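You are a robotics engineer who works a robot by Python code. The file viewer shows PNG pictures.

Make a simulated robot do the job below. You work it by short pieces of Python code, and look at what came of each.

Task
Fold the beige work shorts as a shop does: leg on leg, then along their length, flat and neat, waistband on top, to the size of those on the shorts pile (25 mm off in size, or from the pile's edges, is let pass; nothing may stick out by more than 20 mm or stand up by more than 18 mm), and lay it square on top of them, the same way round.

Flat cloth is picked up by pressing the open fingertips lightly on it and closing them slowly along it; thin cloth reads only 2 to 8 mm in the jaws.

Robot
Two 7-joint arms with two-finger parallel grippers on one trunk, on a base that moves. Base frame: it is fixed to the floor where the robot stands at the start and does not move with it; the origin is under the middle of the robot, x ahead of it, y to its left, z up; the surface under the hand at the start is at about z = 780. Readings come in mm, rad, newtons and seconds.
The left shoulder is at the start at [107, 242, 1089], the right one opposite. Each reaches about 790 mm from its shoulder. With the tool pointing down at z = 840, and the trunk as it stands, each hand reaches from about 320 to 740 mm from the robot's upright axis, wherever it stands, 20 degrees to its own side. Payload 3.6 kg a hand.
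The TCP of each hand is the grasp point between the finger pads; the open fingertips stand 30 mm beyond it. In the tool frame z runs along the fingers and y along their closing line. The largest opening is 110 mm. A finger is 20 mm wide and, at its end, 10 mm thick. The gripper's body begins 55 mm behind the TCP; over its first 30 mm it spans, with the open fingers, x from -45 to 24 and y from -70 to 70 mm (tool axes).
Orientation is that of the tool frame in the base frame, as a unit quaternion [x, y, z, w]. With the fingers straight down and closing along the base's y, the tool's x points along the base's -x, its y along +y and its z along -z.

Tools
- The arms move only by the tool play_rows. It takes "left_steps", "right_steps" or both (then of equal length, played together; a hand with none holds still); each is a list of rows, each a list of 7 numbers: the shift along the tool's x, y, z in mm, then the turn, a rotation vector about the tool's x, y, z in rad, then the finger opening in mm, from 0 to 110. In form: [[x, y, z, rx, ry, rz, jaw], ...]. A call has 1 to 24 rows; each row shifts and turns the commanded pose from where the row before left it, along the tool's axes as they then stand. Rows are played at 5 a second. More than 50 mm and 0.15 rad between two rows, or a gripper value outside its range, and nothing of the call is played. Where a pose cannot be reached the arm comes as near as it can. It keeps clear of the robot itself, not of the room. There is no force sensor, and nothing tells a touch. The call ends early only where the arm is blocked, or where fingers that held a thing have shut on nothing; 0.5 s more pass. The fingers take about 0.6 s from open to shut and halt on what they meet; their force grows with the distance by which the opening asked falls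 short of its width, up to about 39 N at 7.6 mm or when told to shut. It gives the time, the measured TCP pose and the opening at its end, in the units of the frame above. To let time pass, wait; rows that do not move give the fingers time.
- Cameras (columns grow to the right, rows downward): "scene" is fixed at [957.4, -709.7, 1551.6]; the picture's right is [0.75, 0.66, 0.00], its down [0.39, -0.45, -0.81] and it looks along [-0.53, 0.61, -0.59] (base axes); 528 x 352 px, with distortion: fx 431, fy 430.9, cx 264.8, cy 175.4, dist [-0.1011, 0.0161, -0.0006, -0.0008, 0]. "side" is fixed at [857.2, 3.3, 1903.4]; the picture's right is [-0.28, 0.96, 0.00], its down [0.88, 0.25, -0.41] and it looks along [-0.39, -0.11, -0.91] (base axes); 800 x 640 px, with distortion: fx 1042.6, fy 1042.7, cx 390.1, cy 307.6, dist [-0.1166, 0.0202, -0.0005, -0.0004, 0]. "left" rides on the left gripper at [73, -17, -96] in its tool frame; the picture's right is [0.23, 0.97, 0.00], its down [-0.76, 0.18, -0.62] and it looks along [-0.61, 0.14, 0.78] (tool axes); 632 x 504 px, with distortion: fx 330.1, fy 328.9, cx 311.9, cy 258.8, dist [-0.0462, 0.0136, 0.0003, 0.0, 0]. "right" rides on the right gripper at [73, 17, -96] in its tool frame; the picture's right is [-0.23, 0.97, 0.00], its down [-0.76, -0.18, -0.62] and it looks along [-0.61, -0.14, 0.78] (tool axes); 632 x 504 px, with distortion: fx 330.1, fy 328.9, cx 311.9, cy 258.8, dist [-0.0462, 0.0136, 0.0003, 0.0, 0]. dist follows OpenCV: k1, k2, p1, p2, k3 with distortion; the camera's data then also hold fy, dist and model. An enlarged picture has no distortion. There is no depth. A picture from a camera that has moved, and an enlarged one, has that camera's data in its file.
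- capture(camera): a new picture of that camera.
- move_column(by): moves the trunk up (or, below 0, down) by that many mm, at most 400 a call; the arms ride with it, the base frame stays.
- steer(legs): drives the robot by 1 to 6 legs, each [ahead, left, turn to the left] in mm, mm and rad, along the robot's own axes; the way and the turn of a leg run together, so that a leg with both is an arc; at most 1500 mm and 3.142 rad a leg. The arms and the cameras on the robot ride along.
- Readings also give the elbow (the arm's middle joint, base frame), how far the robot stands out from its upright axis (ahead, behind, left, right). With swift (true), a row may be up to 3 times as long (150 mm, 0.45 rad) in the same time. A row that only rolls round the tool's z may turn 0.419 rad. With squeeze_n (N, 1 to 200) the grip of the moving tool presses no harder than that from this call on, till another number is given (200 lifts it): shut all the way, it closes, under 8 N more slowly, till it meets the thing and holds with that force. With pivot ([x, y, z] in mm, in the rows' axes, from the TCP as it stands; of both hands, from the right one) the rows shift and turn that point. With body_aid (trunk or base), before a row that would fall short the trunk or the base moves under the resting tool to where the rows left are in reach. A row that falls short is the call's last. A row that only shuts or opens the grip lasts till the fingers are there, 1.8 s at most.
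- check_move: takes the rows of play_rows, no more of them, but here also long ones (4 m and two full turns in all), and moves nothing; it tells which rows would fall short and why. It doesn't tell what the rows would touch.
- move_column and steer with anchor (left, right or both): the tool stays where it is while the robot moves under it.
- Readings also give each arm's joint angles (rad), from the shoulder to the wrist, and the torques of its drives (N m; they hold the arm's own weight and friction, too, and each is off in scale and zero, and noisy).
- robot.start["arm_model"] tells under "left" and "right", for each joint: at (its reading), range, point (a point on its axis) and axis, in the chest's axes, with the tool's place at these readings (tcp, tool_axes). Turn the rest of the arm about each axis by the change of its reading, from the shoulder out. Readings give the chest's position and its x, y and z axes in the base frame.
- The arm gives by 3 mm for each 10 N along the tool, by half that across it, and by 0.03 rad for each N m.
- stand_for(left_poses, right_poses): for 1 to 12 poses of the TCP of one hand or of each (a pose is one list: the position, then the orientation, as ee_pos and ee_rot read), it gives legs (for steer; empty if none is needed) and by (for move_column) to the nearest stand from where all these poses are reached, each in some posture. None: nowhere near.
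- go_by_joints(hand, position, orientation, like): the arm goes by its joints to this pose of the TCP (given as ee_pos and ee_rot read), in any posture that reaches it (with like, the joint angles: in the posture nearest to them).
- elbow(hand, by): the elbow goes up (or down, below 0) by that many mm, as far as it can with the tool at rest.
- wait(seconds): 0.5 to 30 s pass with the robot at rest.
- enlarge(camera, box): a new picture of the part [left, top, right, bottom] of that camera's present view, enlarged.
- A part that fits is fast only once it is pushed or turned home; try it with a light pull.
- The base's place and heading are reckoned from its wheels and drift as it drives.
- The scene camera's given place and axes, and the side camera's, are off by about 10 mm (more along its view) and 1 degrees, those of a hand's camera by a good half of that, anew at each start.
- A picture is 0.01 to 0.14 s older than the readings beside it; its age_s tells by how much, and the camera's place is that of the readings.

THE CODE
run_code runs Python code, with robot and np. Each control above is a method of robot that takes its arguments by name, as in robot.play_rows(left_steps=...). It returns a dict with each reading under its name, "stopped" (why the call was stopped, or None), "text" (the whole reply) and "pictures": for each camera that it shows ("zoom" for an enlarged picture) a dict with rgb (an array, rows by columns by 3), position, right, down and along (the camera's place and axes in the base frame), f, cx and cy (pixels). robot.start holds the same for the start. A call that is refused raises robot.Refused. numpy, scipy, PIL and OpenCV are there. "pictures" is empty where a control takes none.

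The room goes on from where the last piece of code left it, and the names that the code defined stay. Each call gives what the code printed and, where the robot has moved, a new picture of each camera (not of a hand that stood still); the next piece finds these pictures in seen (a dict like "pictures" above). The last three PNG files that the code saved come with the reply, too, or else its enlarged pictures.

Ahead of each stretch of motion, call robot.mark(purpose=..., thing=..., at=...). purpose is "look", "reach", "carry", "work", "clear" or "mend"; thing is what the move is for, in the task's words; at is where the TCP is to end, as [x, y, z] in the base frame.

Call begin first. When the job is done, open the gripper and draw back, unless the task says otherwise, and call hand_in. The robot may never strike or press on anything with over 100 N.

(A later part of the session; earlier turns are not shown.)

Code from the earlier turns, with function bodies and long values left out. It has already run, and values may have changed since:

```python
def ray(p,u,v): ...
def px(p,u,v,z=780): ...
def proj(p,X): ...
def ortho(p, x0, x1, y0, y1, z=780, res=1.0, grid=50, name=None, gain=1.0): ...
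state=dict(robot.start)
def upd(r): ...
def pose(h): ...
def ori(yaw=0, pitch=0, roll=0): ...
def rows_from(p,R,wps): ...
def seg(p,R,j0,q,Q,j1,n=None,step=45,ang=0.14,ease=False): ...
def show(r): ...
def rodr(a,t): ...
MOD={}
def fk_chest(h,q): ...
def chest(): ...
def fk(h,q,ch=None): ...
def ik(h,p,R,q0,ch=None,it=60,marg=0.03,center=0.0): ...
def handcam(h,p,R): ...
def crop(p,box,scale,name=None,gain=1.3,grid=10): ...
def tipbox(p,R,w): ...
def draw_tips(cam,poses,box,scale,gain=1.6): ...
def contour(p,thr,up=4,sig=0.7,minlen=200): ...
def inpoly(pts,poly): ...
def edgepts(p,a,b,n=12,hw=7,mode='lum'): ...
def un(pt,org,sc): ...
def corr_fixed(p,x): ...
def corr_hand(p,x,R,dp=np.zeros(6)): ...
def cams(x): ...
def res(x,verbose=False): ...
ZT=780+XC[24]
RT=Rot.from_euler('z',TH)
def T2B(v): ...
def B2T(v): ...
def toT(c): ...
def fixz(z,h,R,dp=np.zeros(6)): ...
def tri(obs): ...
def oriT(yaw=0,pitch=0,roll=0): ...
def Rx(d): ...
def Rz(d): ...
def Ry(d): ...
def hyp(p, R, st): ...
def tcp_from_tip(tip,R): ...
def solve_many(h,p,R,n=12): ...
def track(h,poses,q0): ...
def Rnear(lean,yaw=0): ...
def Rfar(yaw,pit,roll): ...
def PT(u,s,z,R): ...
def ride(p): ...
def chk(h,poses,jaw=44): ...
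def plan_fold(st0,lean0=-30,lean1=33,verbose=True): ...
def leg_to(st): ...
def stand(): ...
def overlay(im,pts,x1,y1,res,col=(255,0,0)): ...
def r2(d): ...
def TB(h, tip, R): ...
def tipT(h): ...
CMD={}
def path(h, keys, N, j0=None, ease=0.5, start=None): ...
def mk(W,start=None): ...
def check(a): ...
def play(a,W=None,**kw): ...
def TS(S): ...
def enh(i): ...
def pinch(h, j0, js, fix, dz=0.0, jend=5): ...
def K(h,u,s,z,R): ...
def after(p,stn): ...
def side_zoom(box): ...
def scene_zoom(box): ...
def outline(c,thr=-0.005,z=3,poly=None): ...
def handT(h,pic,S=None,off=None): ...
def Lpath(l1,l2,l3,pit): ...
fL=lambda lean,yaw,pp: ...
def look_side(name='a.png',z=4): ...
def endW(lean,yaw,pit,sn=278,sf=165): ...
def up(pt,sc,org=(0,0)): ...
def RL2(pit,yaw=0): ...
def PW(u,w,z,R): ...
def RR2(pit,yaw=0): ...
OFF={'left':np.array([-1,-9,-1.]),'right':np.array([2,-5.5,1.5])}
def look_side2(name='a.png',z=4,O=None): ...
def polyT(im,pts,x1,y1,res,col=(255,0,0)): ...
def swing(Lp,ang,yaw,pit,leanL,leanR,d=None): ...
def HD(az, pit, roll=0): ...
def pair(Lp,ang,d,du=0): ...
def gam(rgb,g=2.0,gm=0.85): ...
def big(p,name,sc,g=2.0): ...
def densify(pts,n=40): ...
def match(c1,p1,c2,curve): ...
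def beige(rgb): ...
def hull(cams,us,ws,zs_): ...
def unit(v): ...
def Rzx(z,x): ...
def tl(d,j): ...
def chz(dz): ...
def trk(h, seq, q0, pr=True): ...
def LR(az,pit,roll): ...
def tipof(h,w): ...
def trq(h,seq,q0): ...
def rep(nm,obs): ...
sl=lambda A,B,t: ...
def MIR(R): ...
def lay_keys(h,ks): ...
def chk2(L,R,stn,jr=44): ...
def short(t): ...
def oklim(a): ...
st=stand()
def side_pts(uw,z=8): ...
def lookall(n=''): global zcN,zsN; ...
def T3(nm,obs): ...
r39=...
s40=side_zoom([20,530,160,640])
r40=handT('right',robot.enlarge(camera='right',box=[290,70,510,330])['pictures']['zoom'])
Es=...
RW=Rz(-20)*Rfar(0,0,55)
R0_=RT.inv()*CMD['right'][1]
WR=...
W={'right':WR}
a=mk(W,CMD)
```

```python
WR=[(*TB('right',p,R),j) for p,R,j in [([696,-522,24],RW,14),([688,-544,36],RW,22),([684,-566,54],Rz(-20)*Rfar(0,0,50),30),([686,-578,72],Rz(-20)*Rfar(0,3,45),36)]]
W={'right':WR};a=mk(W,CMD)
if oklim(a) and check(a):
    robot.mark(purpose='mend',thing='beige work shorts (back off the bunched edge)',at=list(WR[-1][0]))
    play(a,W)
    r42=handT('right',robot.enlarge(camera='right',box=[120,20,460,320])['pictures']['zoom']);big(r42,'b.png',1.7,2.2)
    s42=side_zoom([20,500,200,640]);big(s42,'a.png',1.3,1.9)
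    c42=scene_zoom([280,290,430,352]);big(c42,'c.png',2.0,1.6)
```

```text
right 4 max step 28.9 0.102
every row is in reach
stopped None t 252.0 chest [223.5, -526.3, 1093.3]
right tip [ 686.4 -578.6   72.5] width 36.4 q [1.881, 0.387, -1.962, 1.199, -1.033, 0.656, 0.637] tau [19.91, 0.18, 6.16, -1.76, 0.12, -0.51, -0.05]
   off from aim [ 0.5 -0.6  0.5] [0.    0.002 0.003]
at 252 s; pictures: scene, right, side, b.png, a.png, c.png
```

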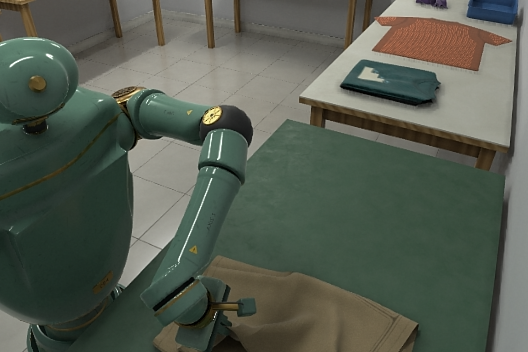

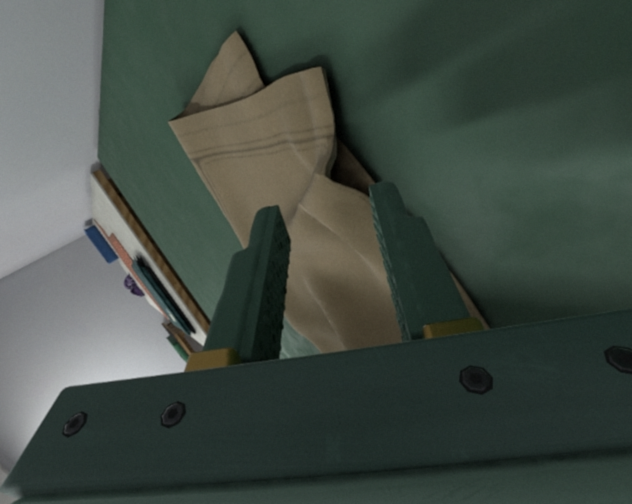

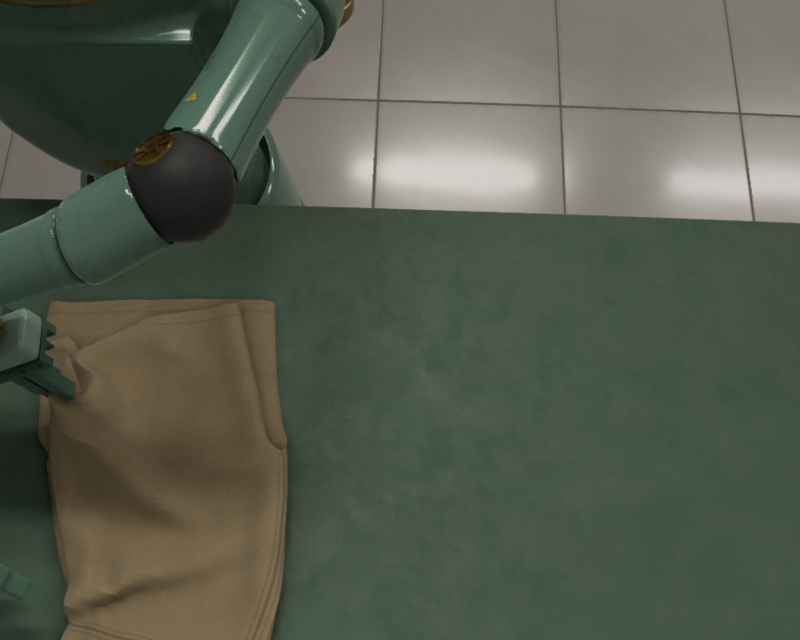

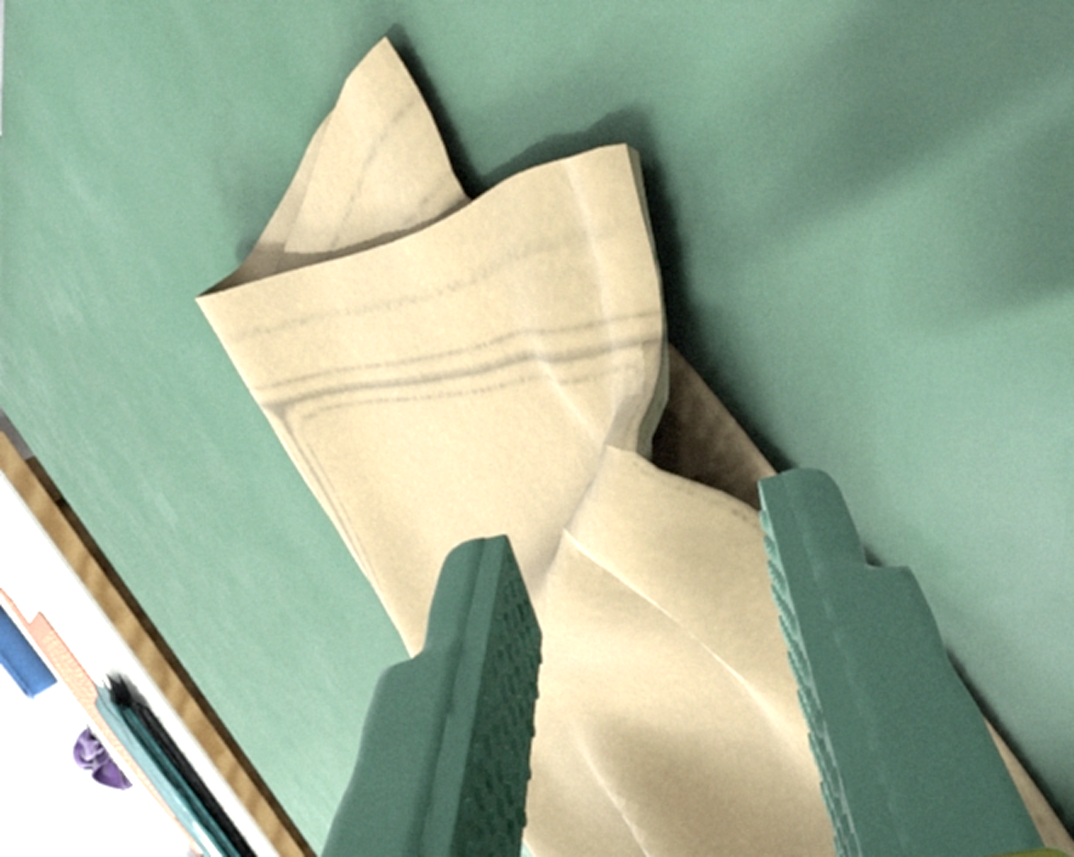

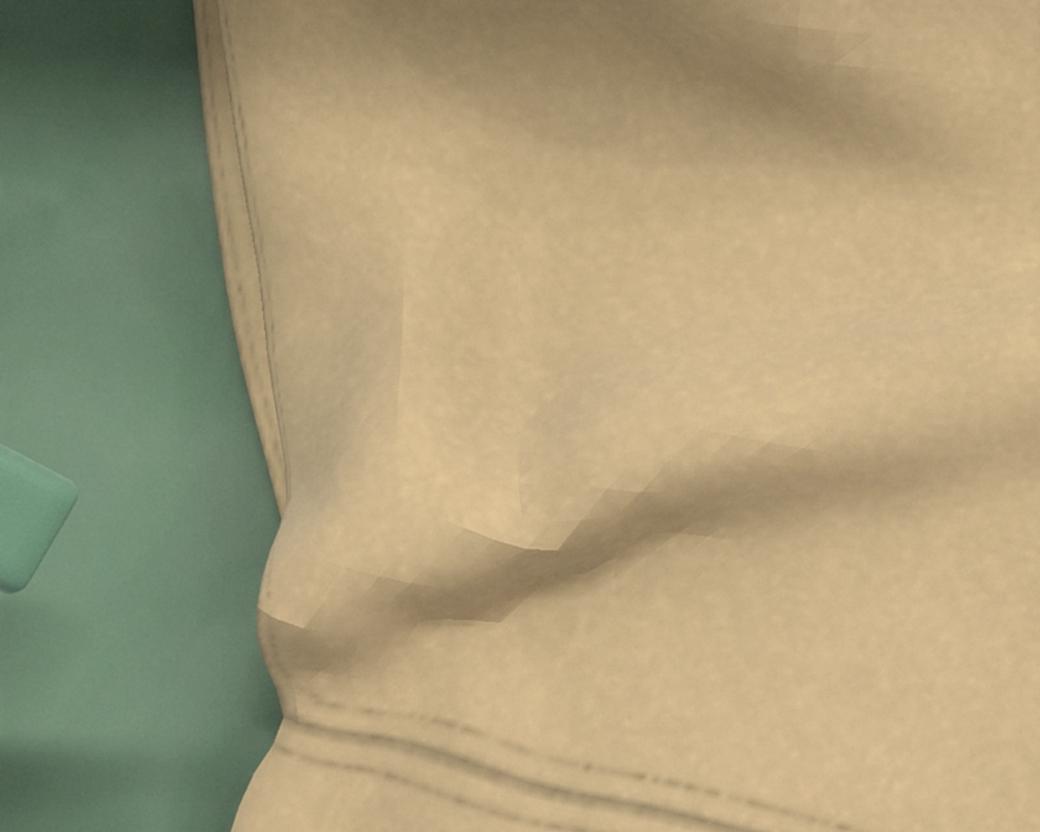

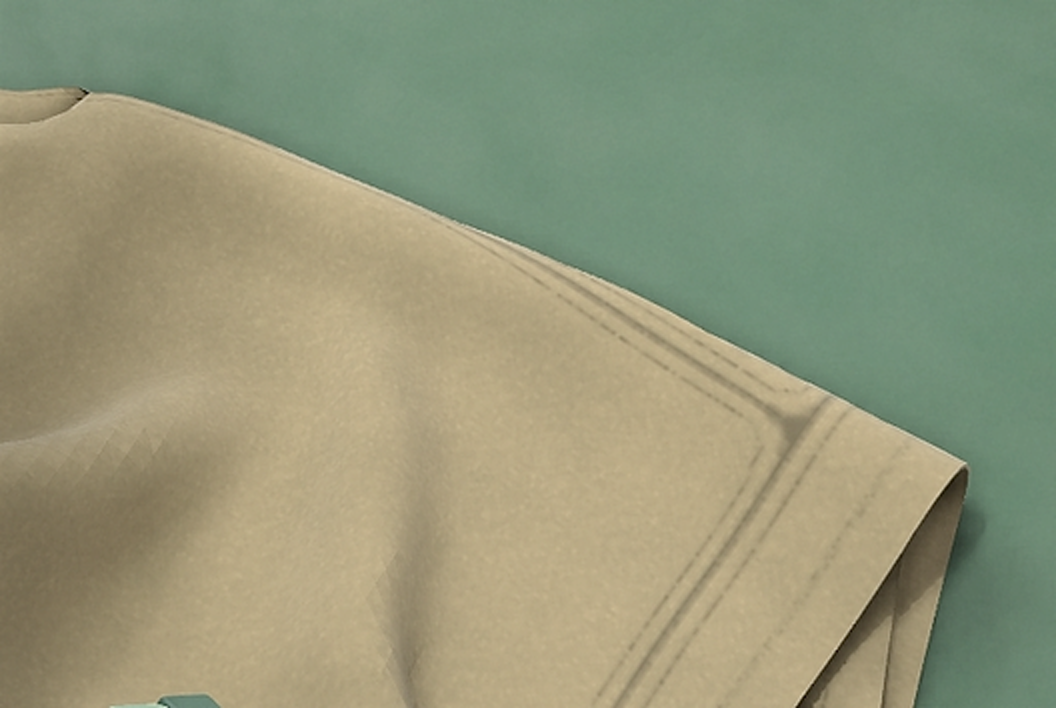

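```python
print(OFF, st, stand())
for h in ('left','right'):
    print(h,tipT(h).round(1),state[h+'_width'],state[h+'_joint angles'])
lookall()
big(r42,'b.png',1.7,1.6)
```

```text
{'left': array([-1., -9., -1.]), 'right': array([ 2. , -5.5,  1.5])} [  -2.4 -337.4    0.1] [   1.1 -568.1    0.1]
left [ 482.1 -556.9   78.2] 2.5 [2.105, -0.155, -2.005, 1.417, 2.457, -1.932, -0.918]
right [ 686.4 -578.6   72.5] 36.4 [1.881, 0.387, -1.962, 1.199, -1.033, 0.656, 0.637]
at 252 s; pictures: a.png, c.png, b.png
```

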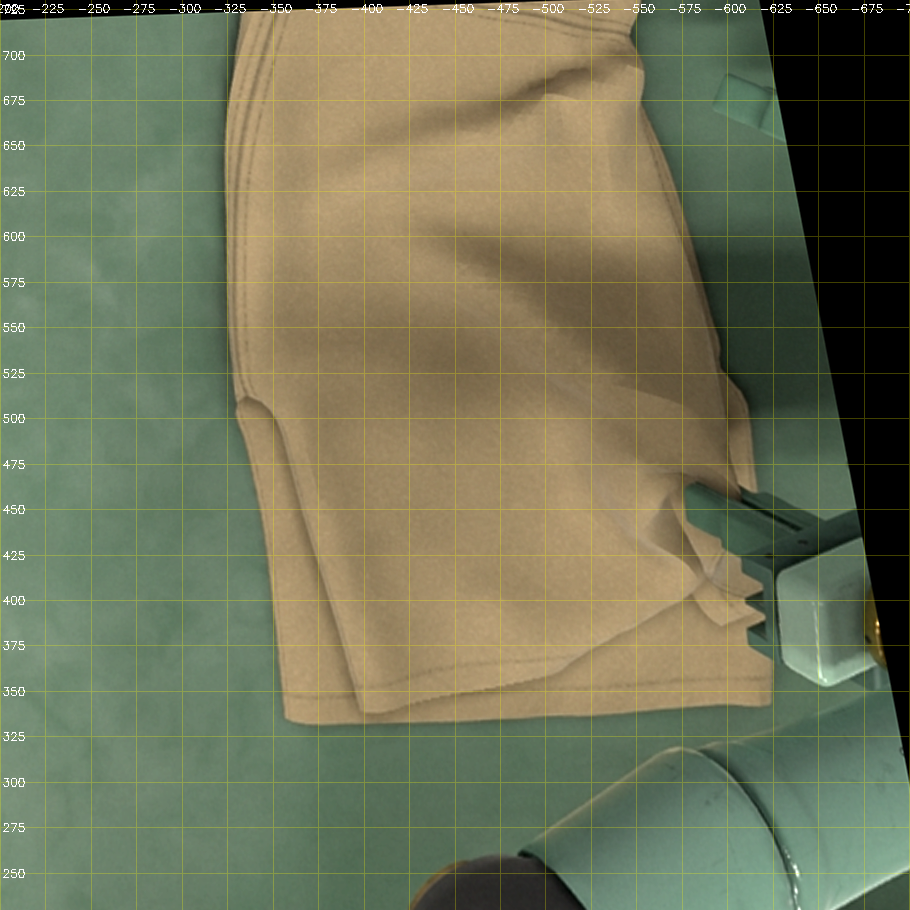

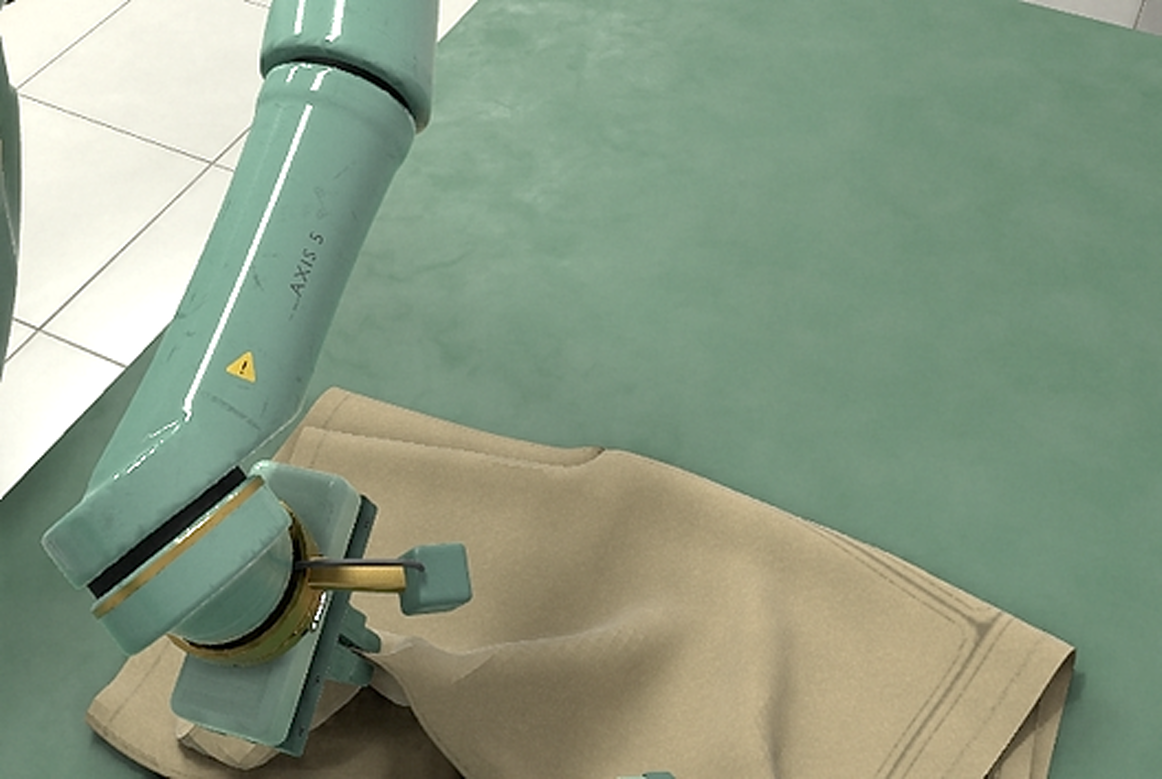

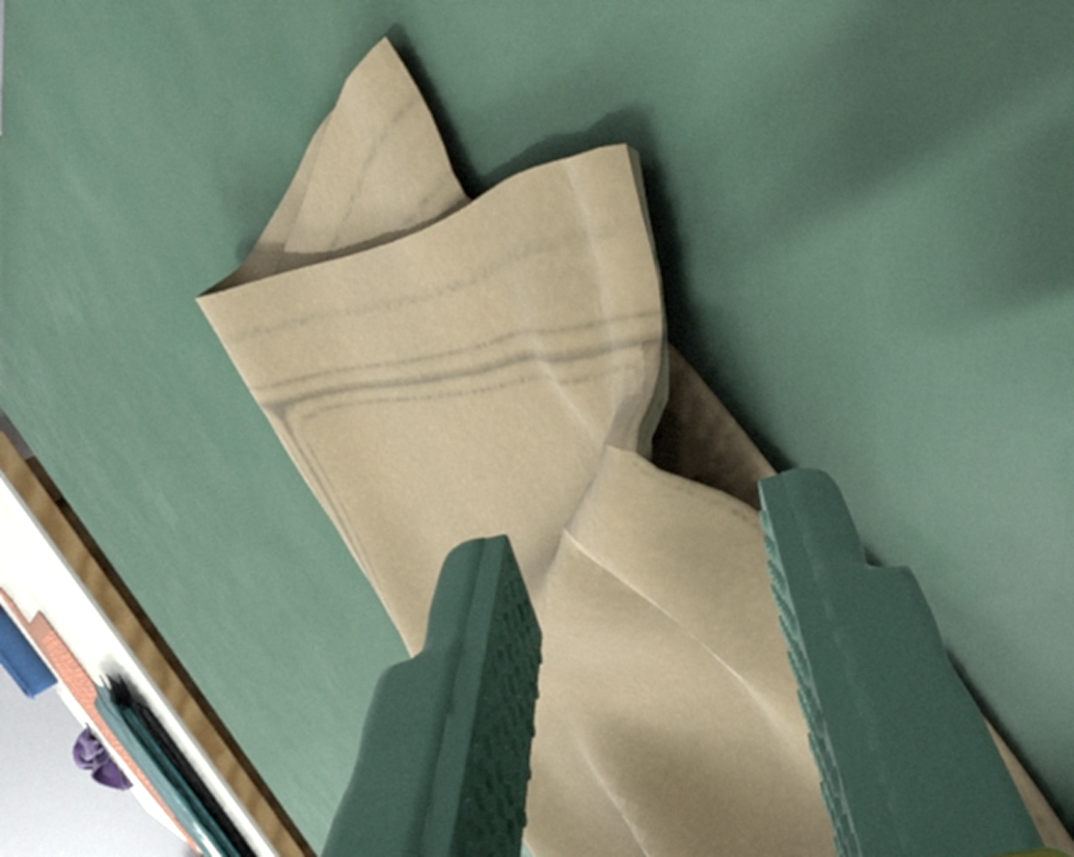

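```python
cl=robot.capture(camera='left')['pictures']['left']
cr=robot.capture(camera='right')['pictures']['right']
l43=handT('left',cl);r43=handT('right',cr)
big(l43,'a.png',1.7,1.6)
big(r43,'b.png',1.7,1.6)
big(s42,'c.png',1.3,1.6)
for c in (l43,r43,r42,s42,c42):
    print((np.array(c['position'])-[0,0,ZT]).round(),np.round(c['along'],2),np.round(c['right'],2),c['rgb'].shape,c['f'])
```

```text
[ 543. -587.  207.] [-0.53  0.13 -0.84] [ 0.38 -0.85 -0.37] (504, 632, 3) 330.1
[ 715. -690.  151.] [-0.3   0.83 -0.47] [-0.45 -0.55 -0.7 ] (504, 632, 3) 330.1
[ 715. -690.  151.] [-0.3   0.83 -0.47] [-0.45 -0.55 -0.7 ] (504, 632, 3) 537.1
[ 830. -202. 1121.] [-0.4  -0.02 -0.91] [-0.03  1.   -0.  ] (640, 800, 3) 4421.4
[ 751. -923.  766.] [-0.37  0.71 -0.61] [ 0.89  0.46 -0.  ] (354, 528, 3) 1461.3
at 252 s; pictures: a.png, b.png, c.png
```

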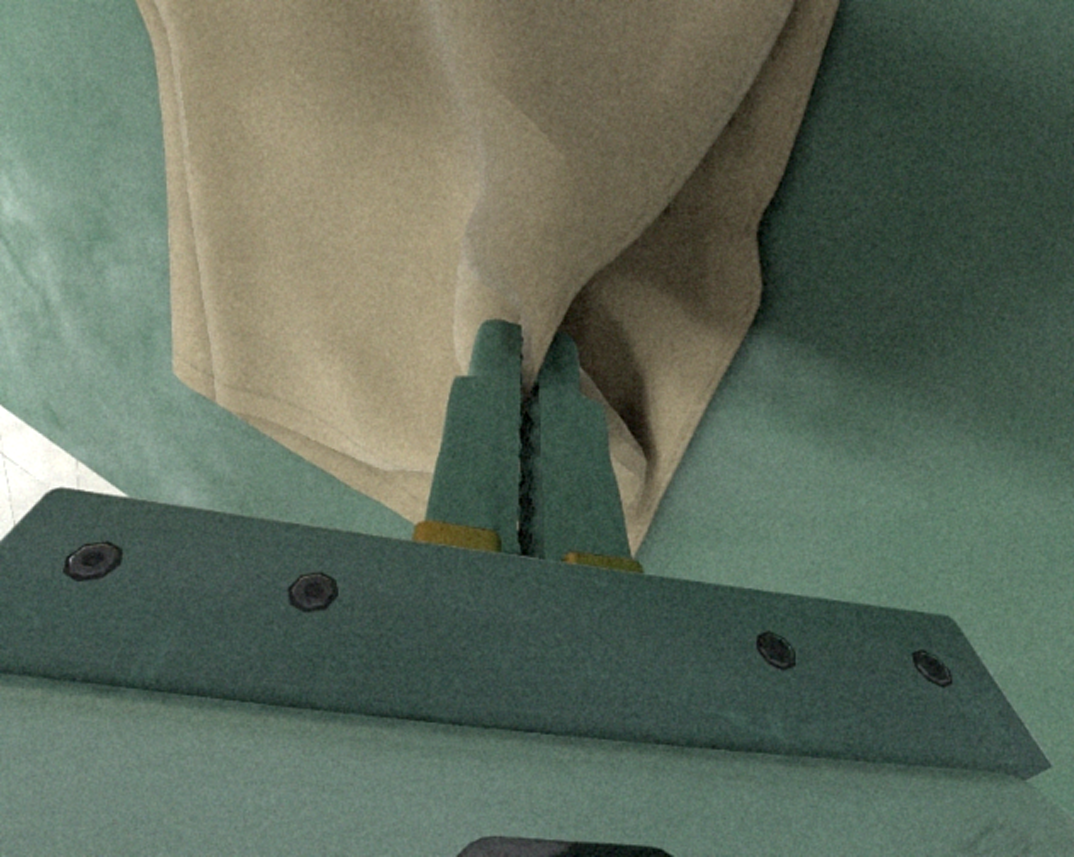

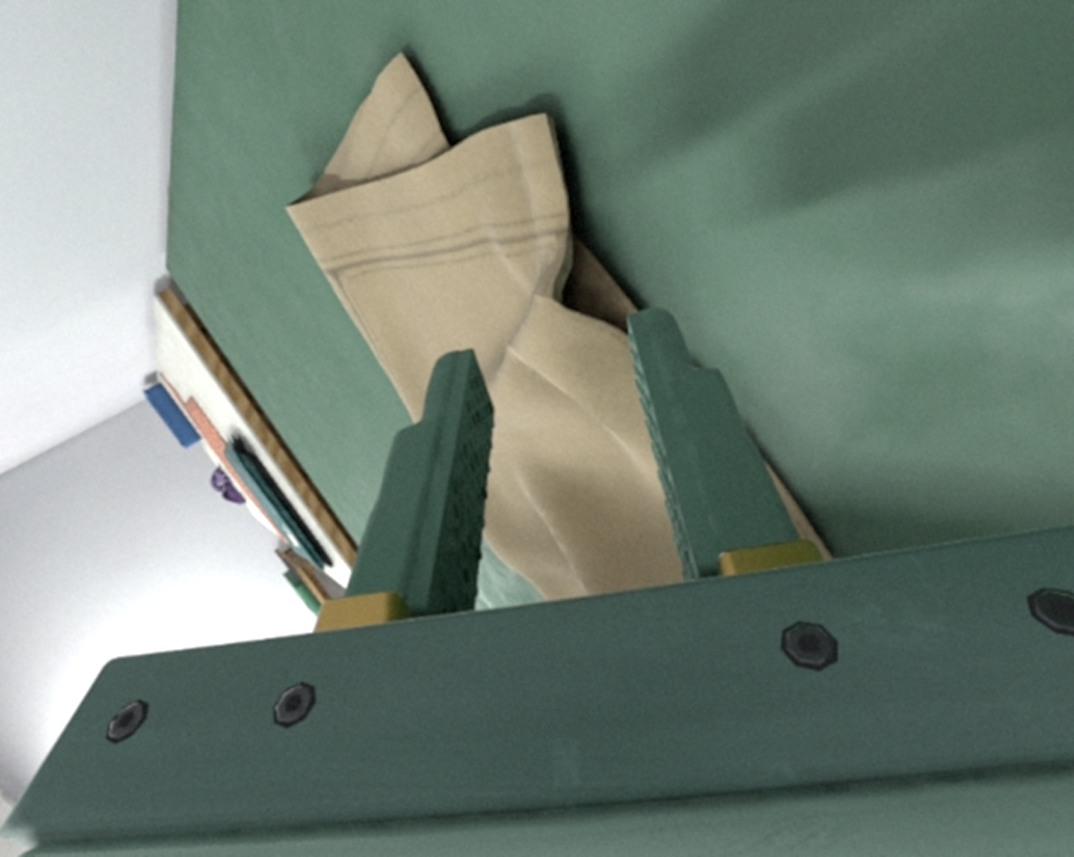

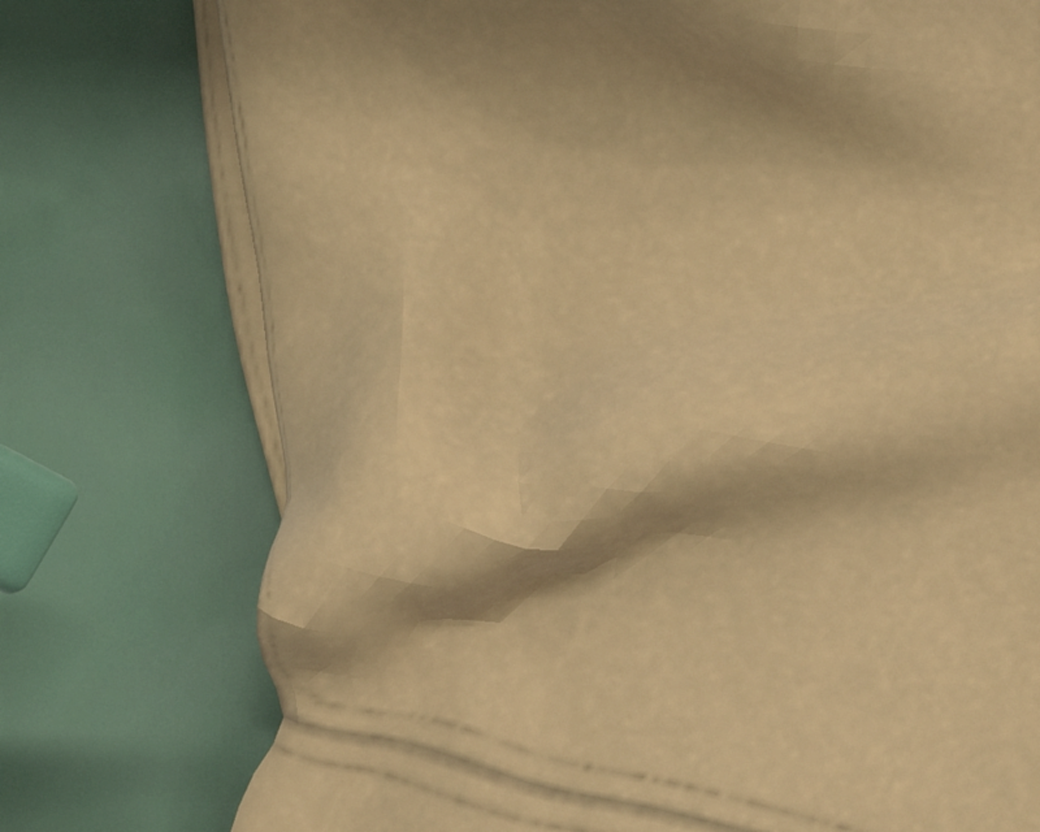

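```python
rz=handT('right',robot.enlarge(camera='right',box=[250,40,430,230])['pictures']['zoom'])
print(rz['rgb'].shape)
big(rz,'a.png',2.0,1.8)
sz=side_zoom([0,500,260,640]);big(sz,'b.png',1.4,1.7)
```

```text
(504, 632, 3)
at 252 s; pictures: a.png, b.png
```

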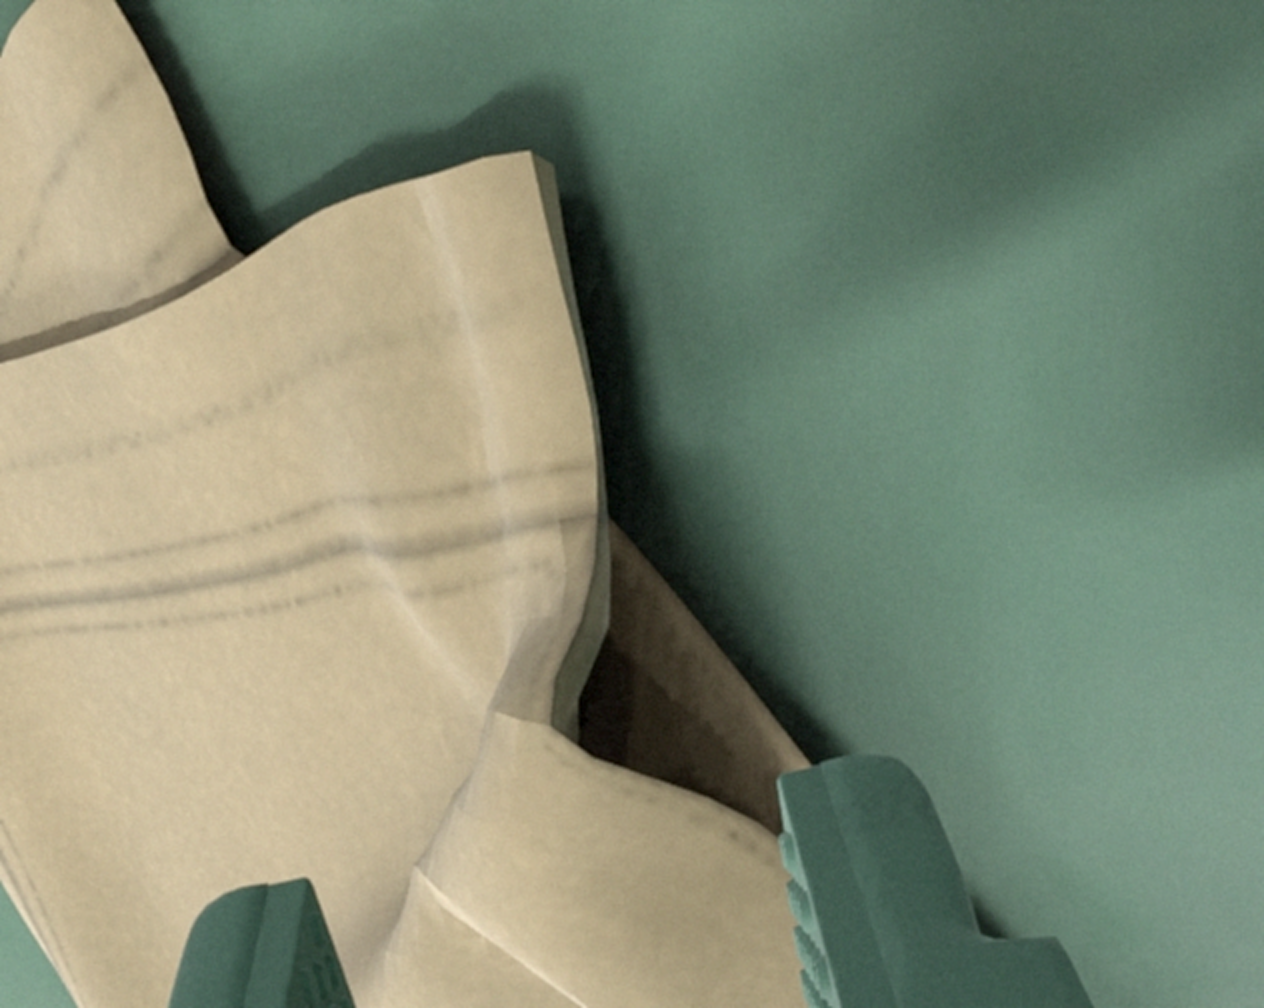

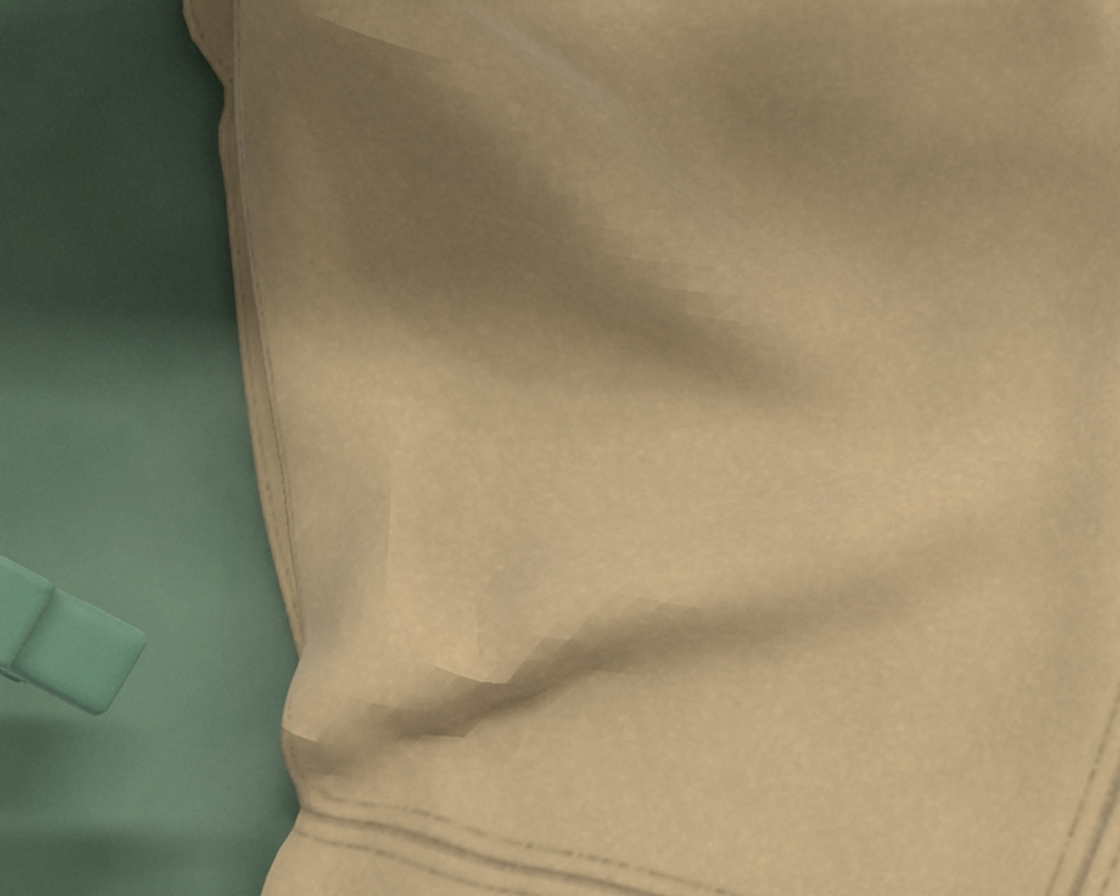

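```python
U=lambda p:up(p,2.0);V=lambda p:up(p,1.4)
T3('crest kink edge',[(rz,U((552,725))),(sz,V((283,727)))])
T3('crest kink inner',[(rz,U((495,713))),(sz,V((318,741)))])
T3('crest 2',[(rz,U((415,867))),(sz,V((503,683)))])
T3('seam end',[(rz,U((598,516))),(sz,V((302,815)))])
T3('seam stitch2',[(rz,U((596,466))),(sz,V((292,832)))])
cs=densify([V(p) for p in [(283,727),(287,690),(300,655),(297,600),(288,500),(272,400),(255,280),(243,150),(238,0)]])
for p in [(590,757),(640,773),(700,793),(740,812),(778,835)]:
    b=match(rz,U(p),sz,cs);print(p,(b[1]-[0,0,ZT]).round(),round(b[0],1))
for p in [(612,520),(700,625),(810,765),(245,255),(200,180),(160,80)]:
    print('B edge',p,px(rz,*U(p),z=ZT+2).round())
for z in (3,10,20):
    print(z,[px(rz,*U(p),z=ZT+z)[:2].round() for p in [(530,151),(553,165),(585,350),(598,516),(420,178),(330,207),(245,258),(0,360)]])
```

```text
crest kink edge [ 696. -544.   37.] [4.1, 2.7]
crest kink inner [ 699. -535.   37.] [4.8, 3.3]
crest 2 [ 683. -494.   30.] [4.2, 3.5]
seam end [ 713. -542.   18.] [0.2, 0.1]
seam stitch2 [ 718. -544.   17.] [1.5, 1.0]
(590, 757) [ 692. -545.   35.] 0.3
(640, 773) [ 688. -546.   31.] 0.3
(700, 793) [ 683. -548.   26.] 0.1
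(740, 812) [ 678. -548.   22.] 0.4
(778, 835) [ 674. -549.   19.] 0.1
B edge (612, 520) [ 712. -527.  784.]
B edge (700, 625) [ 696. -533.  784.]
B edge (810, 765) [ 676. -541.  784.]
B edge (245, 255) [ 764. -483.  784.]
B edge (200, 180) [ 775. -481.  784.]
B edge (160, 80) [ 787. -483.  784.]
3 [array([ 750., -540.]), array([ 747., -542.]), array([ 730., -535.]), array([ 713., -526.]), array([ 756., -522.]), array([ 760., -505.]), array([ 763., -484.]), array([ 780., -408.])]
10 [array([ 748., -547.]), array([ 746., -549.]), array([ 729., -543.]), array([ 713., -534.]), array([ 754., -530.]), array([ 758., -513.]), array([ 761., -494.]), array([ 777., -421.])]
20 [array([ 746., -557.]), array([ 744., -559.]), array([ 728., -553.]), array([ 713., -545.]), array([ 751., -541.]), array([ 755., -526.]), array([ 758., -508.]), array([ 772., -440.])]
at 252 s; pictures: none, as the robot has not moved
```

```python
R1=Rz(-8)*Rfar(0,20,52)
print(R1.as_matrix().T.round(2))
def body_low(tip,R):
    return min((np.array(tip)+R.apply([x,y,z]))[2] for x in(-45,24) for y in(-70,70) for z in(-85,-115))
print('body',body_low((690,-519,33),R1))
seq=[('pre',(688,-550,37),R1,0),('in',(690,-519,33),R1,0),('up',(708,-480,90),Rz(-4)*Rfar(0,22,48),0),('top',(718,-405,160),Rfar(0,26,38),0),('mid',(720,-465,95),Rfar(0,24,45),0),('down',(720,-487,24),Rfar(0,22,45),0)]
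trk('right',seq,state['right_joint angles'])
RLn=Rz(10)*Rfar(0,8,24)
seqL=[('now',(482,-557,78),RLn,0),('up',(495,-540,140),Rz(8)*Rfar(0,12,22),0),('top',(505,-455,230),Rz(5)*Rfar(0,20,15),0),('mid',(503,-545,140),Rz(8)*Rfar(0,12,22),0),('down',(505,-572,70),RLn,0)]
trk('left',seqL,state['left_joint angles'])
print(MOD['left']['rng'].round(2).T, MOD['right']['rng'].round(2).T)
print(short(chk2([(seqL[0][1],RLn,None)]*2+[(s[1],s[2],None) for s in seqL[1:]],[(s[1],s[2],None) for s in seq],tuple(stand()))))
```

```text
[[ 0.89 -0.4   0.21]
 [-0.09 -0.61 -0.79]
 [ 0.44  0.69 -0.58]]
body 17.538925423718993
pre      [ 1.76  0.38 -1.96  1.29 -1.21  0.26  0.85] err 0 0.0 worst 0 0.0 elbow [ 406. -897.  279.] wrist [ 593. -706.  166.]
in       [ 1.75  0.29 -1.97  1.22 -1.26  0.24  0.94] err 0 0.0 worst 0 0.0 elbow [ 413. -870.  276.] wrist [ 595. -675.  162.]
up       [ 1.82  0.17 -1.87  1.08 -1.34  0.48  0.86] err 0 0.0 worst 0 0.0 elbow [ 420. -831.  299.] wrist [ 617. -631.  228.]
top      [ 1.92 -0.16 -1.8   0.69 -1.47  0.83  0.74] err 0 0.0 worst 0 0.0 elbow [ 410. -727.  331.] wrist [ 623. -532.  317.]
mid      [ 1.73  0.09 -1.67  0.92 -1.51  0.68  0.7 ] err 0 0.0 worst 0 0.0 elbow [ 420. -805.  278.] wrist [ 632. -613.  239.]
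down     [ 1.57  0.09 -1.59  0.81 -1.46  0.68  0.46] err 0 0.0 worst 0 0.0 elbow [ 412. -805.  230.] wrist [ 639. -637.  170.]
now      [ 2.06 -0.14 -1.95  1.42  2.43 -2.   -0.87] err 0 0.0 worst 0 0.0 elbow [ 404. -391.  369.] wrist [ 466. -659.  276.]
up       [ 2.16 -0.03 -1.85  1.53  2.45 -2.09 -0.86] err 0 0.0 worst 0 0.0 elbow [ 401. -359.  403.] wrist [ 460. -635.  339.]
top      [ 2.33  0.35 -1.75  1.87  2.38 -2.08 -0.95] err 0 0.0 worst 0 0.0 elbow [ 371. -242.  451.] wrist [ 434. -524.  429.]
mid      [ 2.15 -0.05 -1.86  1.48  2.45 -2.1  -0.89] err 0 0.0 worst 0 0.0 elbow [ 401. -366.  401.] wrist [ 468. -640.  339.]
down     [ 1.94 -0.18 -1.87  1.25  2.39 -2.14 -0.88] err 0 0.0 worst 0 0.0 elbow [ 406. -405.  336.] wrist [ 489. -674.  268.]
[[-1.15 -0.4  -2.57  0.03 -2.86 -2.86 -3.  ]
 [ 2.97  2.57  2.57  2.51  2.86  2.86  3.  ]] [[-1.15 -0.4  -2.57  0.03 -2.86 -2.86 -3.  ]
 [ 2.97  2.57  2.57  2.51  2.86  2.86  3.  ]]
OK
at 252 s; pictures: scene, side
```

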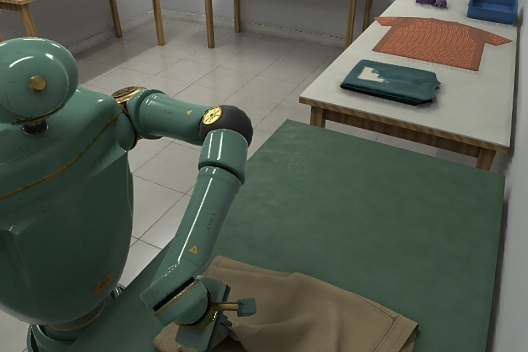

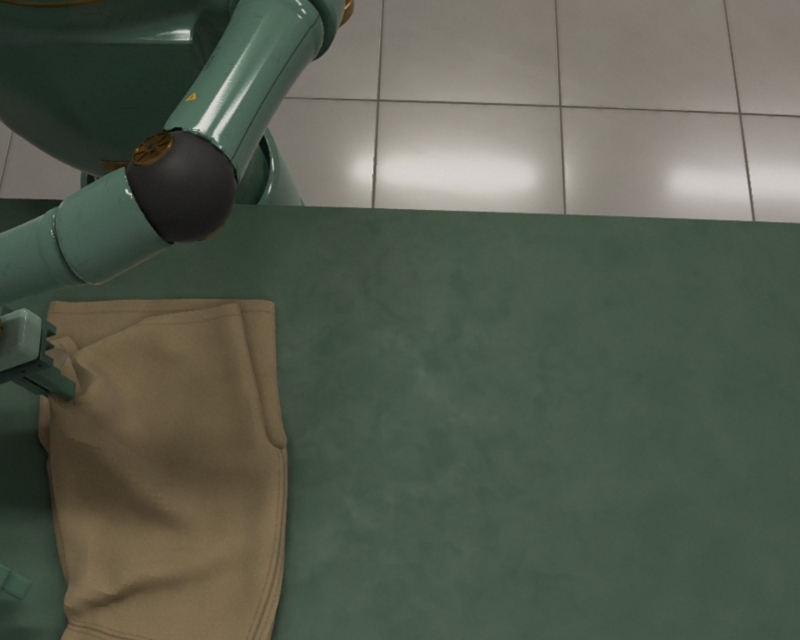

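```python
robot.mark(purpose='mend',thing='beige work shorts: waist end of the top half',at=list(map(float,TB('right',(690,-519,33),R1)[0])))
W={'right':path('right',[(1,*TB('right',(688,-548,36),R1),44)],6)}
a=mk(W,CMD)
if oklim(a) and check(a):
    r=play(a,W)
    rz=handT('right',robot.enlarge(camera='right',box=[180,80,480,320])['pictures']['zoom']);big(rz,'a.png',1.8,1.8)
    sz=side_zoom([0,520,160,640]);big(sz,'b.png',1.2,1.7)
```

```text
right 6 max step 10.4 0.049
every row is in reach
stopped None t 253.4 chest [223.4, -526.3, 1093.3]
right tip [ 687.1 -549.1   36.8] width 43.4 q [1.803, 0.368, -2.032, 1.297, -1.115, 0.211, 0.819] tau [19.56, -0.14, 6.29, -1.34, 0.01, -0.77, -0.03]
   off from aim [-1.  -1.   0.8] [-0.004 -0.002 -0.001]
at 253 s; pictures: scene, right, side, a.png, b.png
```

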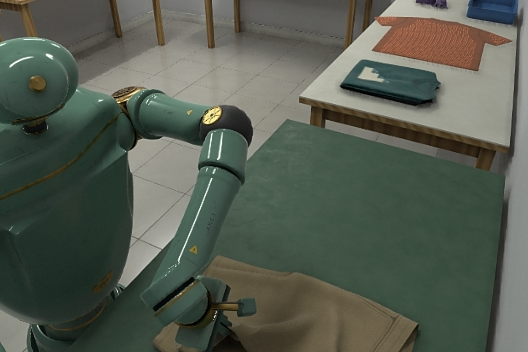

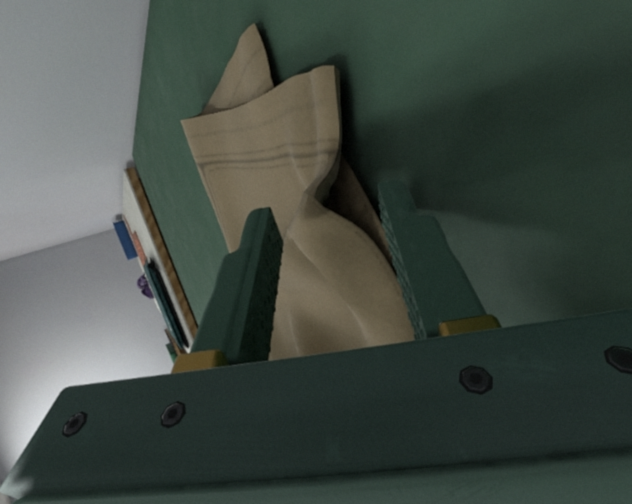

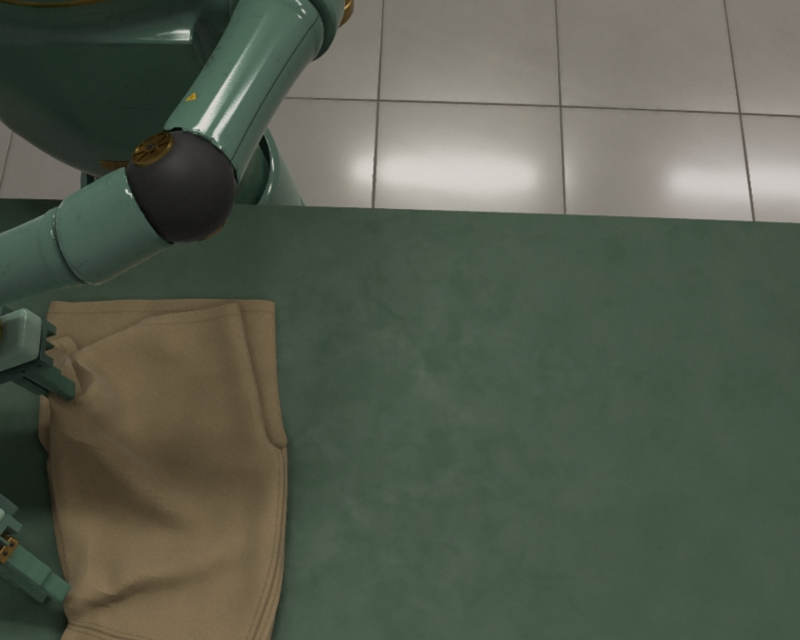

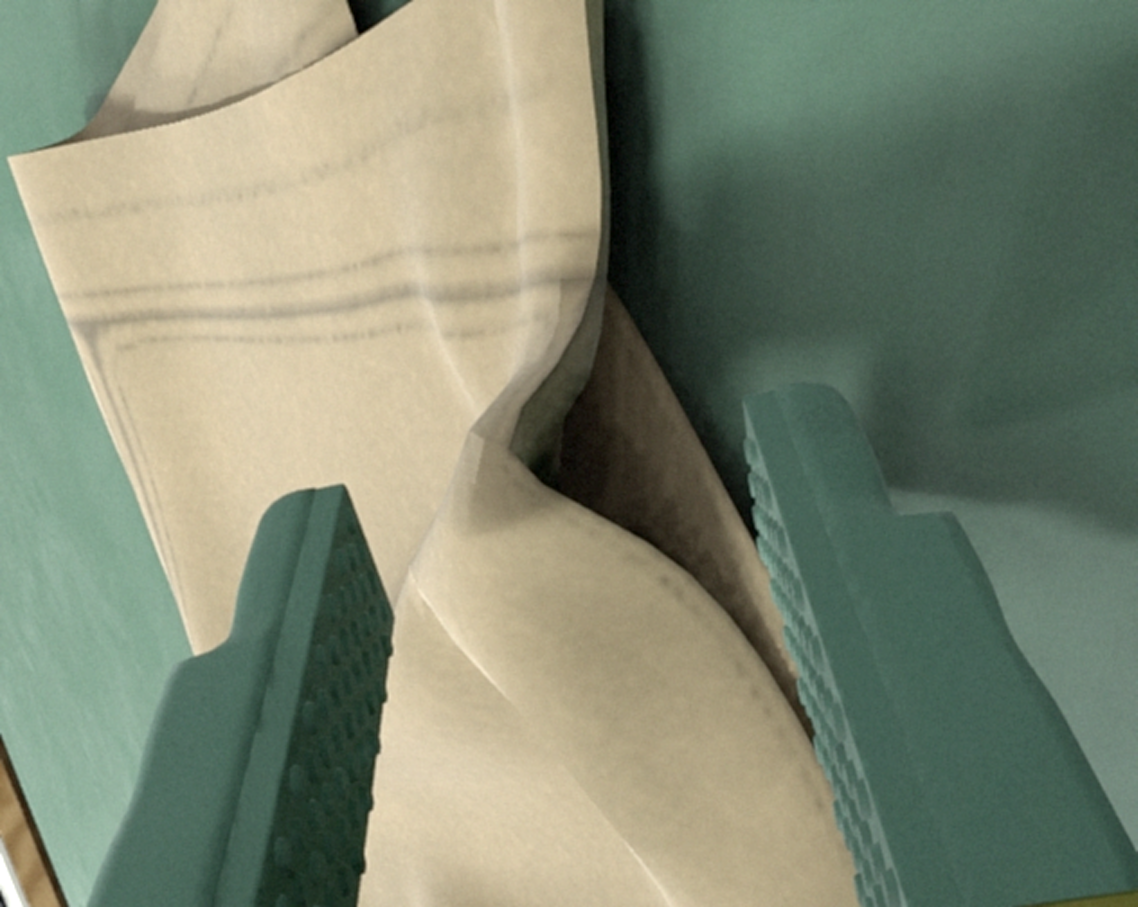

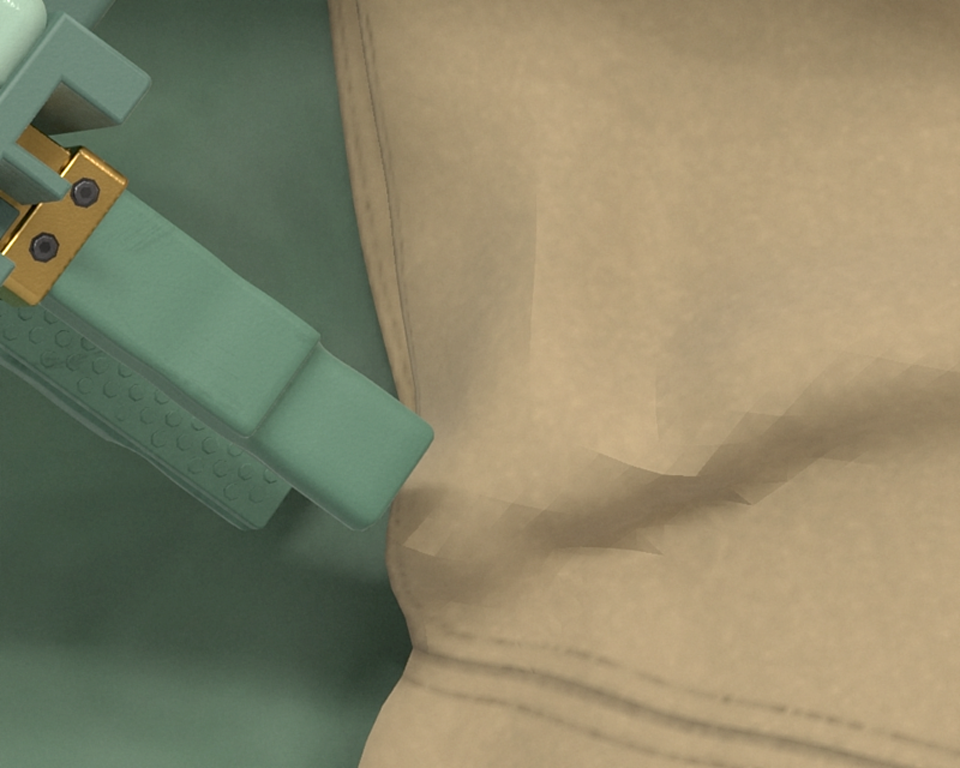

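```python
U=lambda p:up(p,1.8);V=lambda p:up(p,1.2)
t=tipT('right');Rm=RT.inv()*pose('right')[1]
for nm,o in(('low far',[10,21.7,0]),('low near',[-10,21.7,0]),('up far',[10,-21.7,0]),('up near',[-10,-21.7,0])):
    X=t+Rm.apply(o);print(nm,X.round(),(proj(rz,X+[0,0,ZT])*1.8).round(),(proj(sz,X+[0,0,ZT])*1.2).round())
T3('low far',[(rz,U((743,403))),(sz,V((262,528)))])
T3('up near',[(rz,U((394,612))),(sz,V((433,437)))])
T3('seam end',[(rz,U((598,277))),(sz,V((415,650)))])
cs=densify([V(p) for p in [(413,648),(400,610),(387,570),(388,530),(400,490),(414,440),(414,380),(405,300),(392,200),(375,100),(358,0)]])
for p in [(560,375),(512,452),(540,482),(600,514),(660,550),(700,587),(760,655),(800,720),(830,800)]:
    b=match(rz,U(p),sz,cs);print(p,(b[1]-[0,0,ZT]).round(),round(b[0],1))
for p in [(610,285),(680,410),(745,530),(790,660)]:
    print('B edge',p,px(rz,*U(p),z=ZT+2).round())
```

```text
low far [ 694. -566.   22.] [738. 403.] [291. 537.]
low near [ 676. -558.   18.] [758. 557.] [358. 441.]
up far [ 698. -540.   56.] [348. 485.] [379. 538.]
up near [ 680. -532.   52.] [399. 626.] [448. 438.]
low far [ 694. -571.   25.] [2.7, 2.5]
up near [ 681. -534.   53.] [4.8, 5.2]
seam end [ 713. -542.   17.] [2.1, 2.3]
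(560, 375) [ 703. -545.   28.] 0.3
(512, 452) [ 696. -544.   37.] 0.4
(540, 482) [ 692. -545.   35.] 0.3
(600, 514) [ 686. -546.   29.] 0.2
(660, 550) [ 680. -547.   22.] 0.4
(700, 587) [ 674. -548.   19.] 0.6
(760, 655) [ 663. -551.   15.] 0.6
(800, 720) [ 655. -554.   14.] 0.3
(830, 800) [ 645. -557.   15.] 0.6
B edge (610, 285) [ 714. -525.  784.]
B edge (680, 410) [ 695. -533.  784.]
B edge (745, 530) [ 677. -539.  784.]
B edge (790, 660) [ 658. -542.  784.]
at 253 s; pictures: none, as the robot has not moved
```

```python
W={'right':path('right',[(0.3,*TB('right',(692,-544,30.5),R1),44),(0.65,*TB('right',(692.5,-529,30.5),R1),44),(1,*TB('right',(692,-514,34),R1),44)],8,ease=0.3,start=CMD['right'])}
print([tipof('right',w).round(1) for w in W['right']])
a=mk(W,CMD)
if oklim(a) and check(a):
    r=play(a,W)
    rz=handT('right',robot.enlarge(camera='right',box=[180,80,480,320])['pictures']['zoom']);big(rz,'a.png',1.8,1.8)
    sz=side_zoom([0,520,160,640]);big(sz,'b.png',1.2,1.7)
```

```text
[array([ 689.6, -547.3,   33.8]), array([ 691.2, -545.8,   31.6]), array([ 692.4, -542.3,   30. ]), array([ 692.7, -536.2,   29.8]), array([ 692.5, -529.2,   30.5]), array([ 692.3, -523.1,   31.6]), array([ 692.1, -518. ,   32.9]), array([ 692., -514.,   34.])]
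right 8 max step 7.0 0.0
every row is in reach
stopped None t 255.6 chest [223.4, -526.4, 1093.3]
right tip [ 692.2 -515.    34.6] width 43.4 q [1.798, 0.262, -2.047, 1.211, -1.105, 0.204, 0.862] tau [18.68, 0.04, 6.6, -1.78, 0.06, -0.72, -0.09]
   off from aim [ 0.2 -0.9  0.6] [-0.004 -0.002 -0.001]
at 256 s; pictures: scene, right, side, a.png, b.png
```

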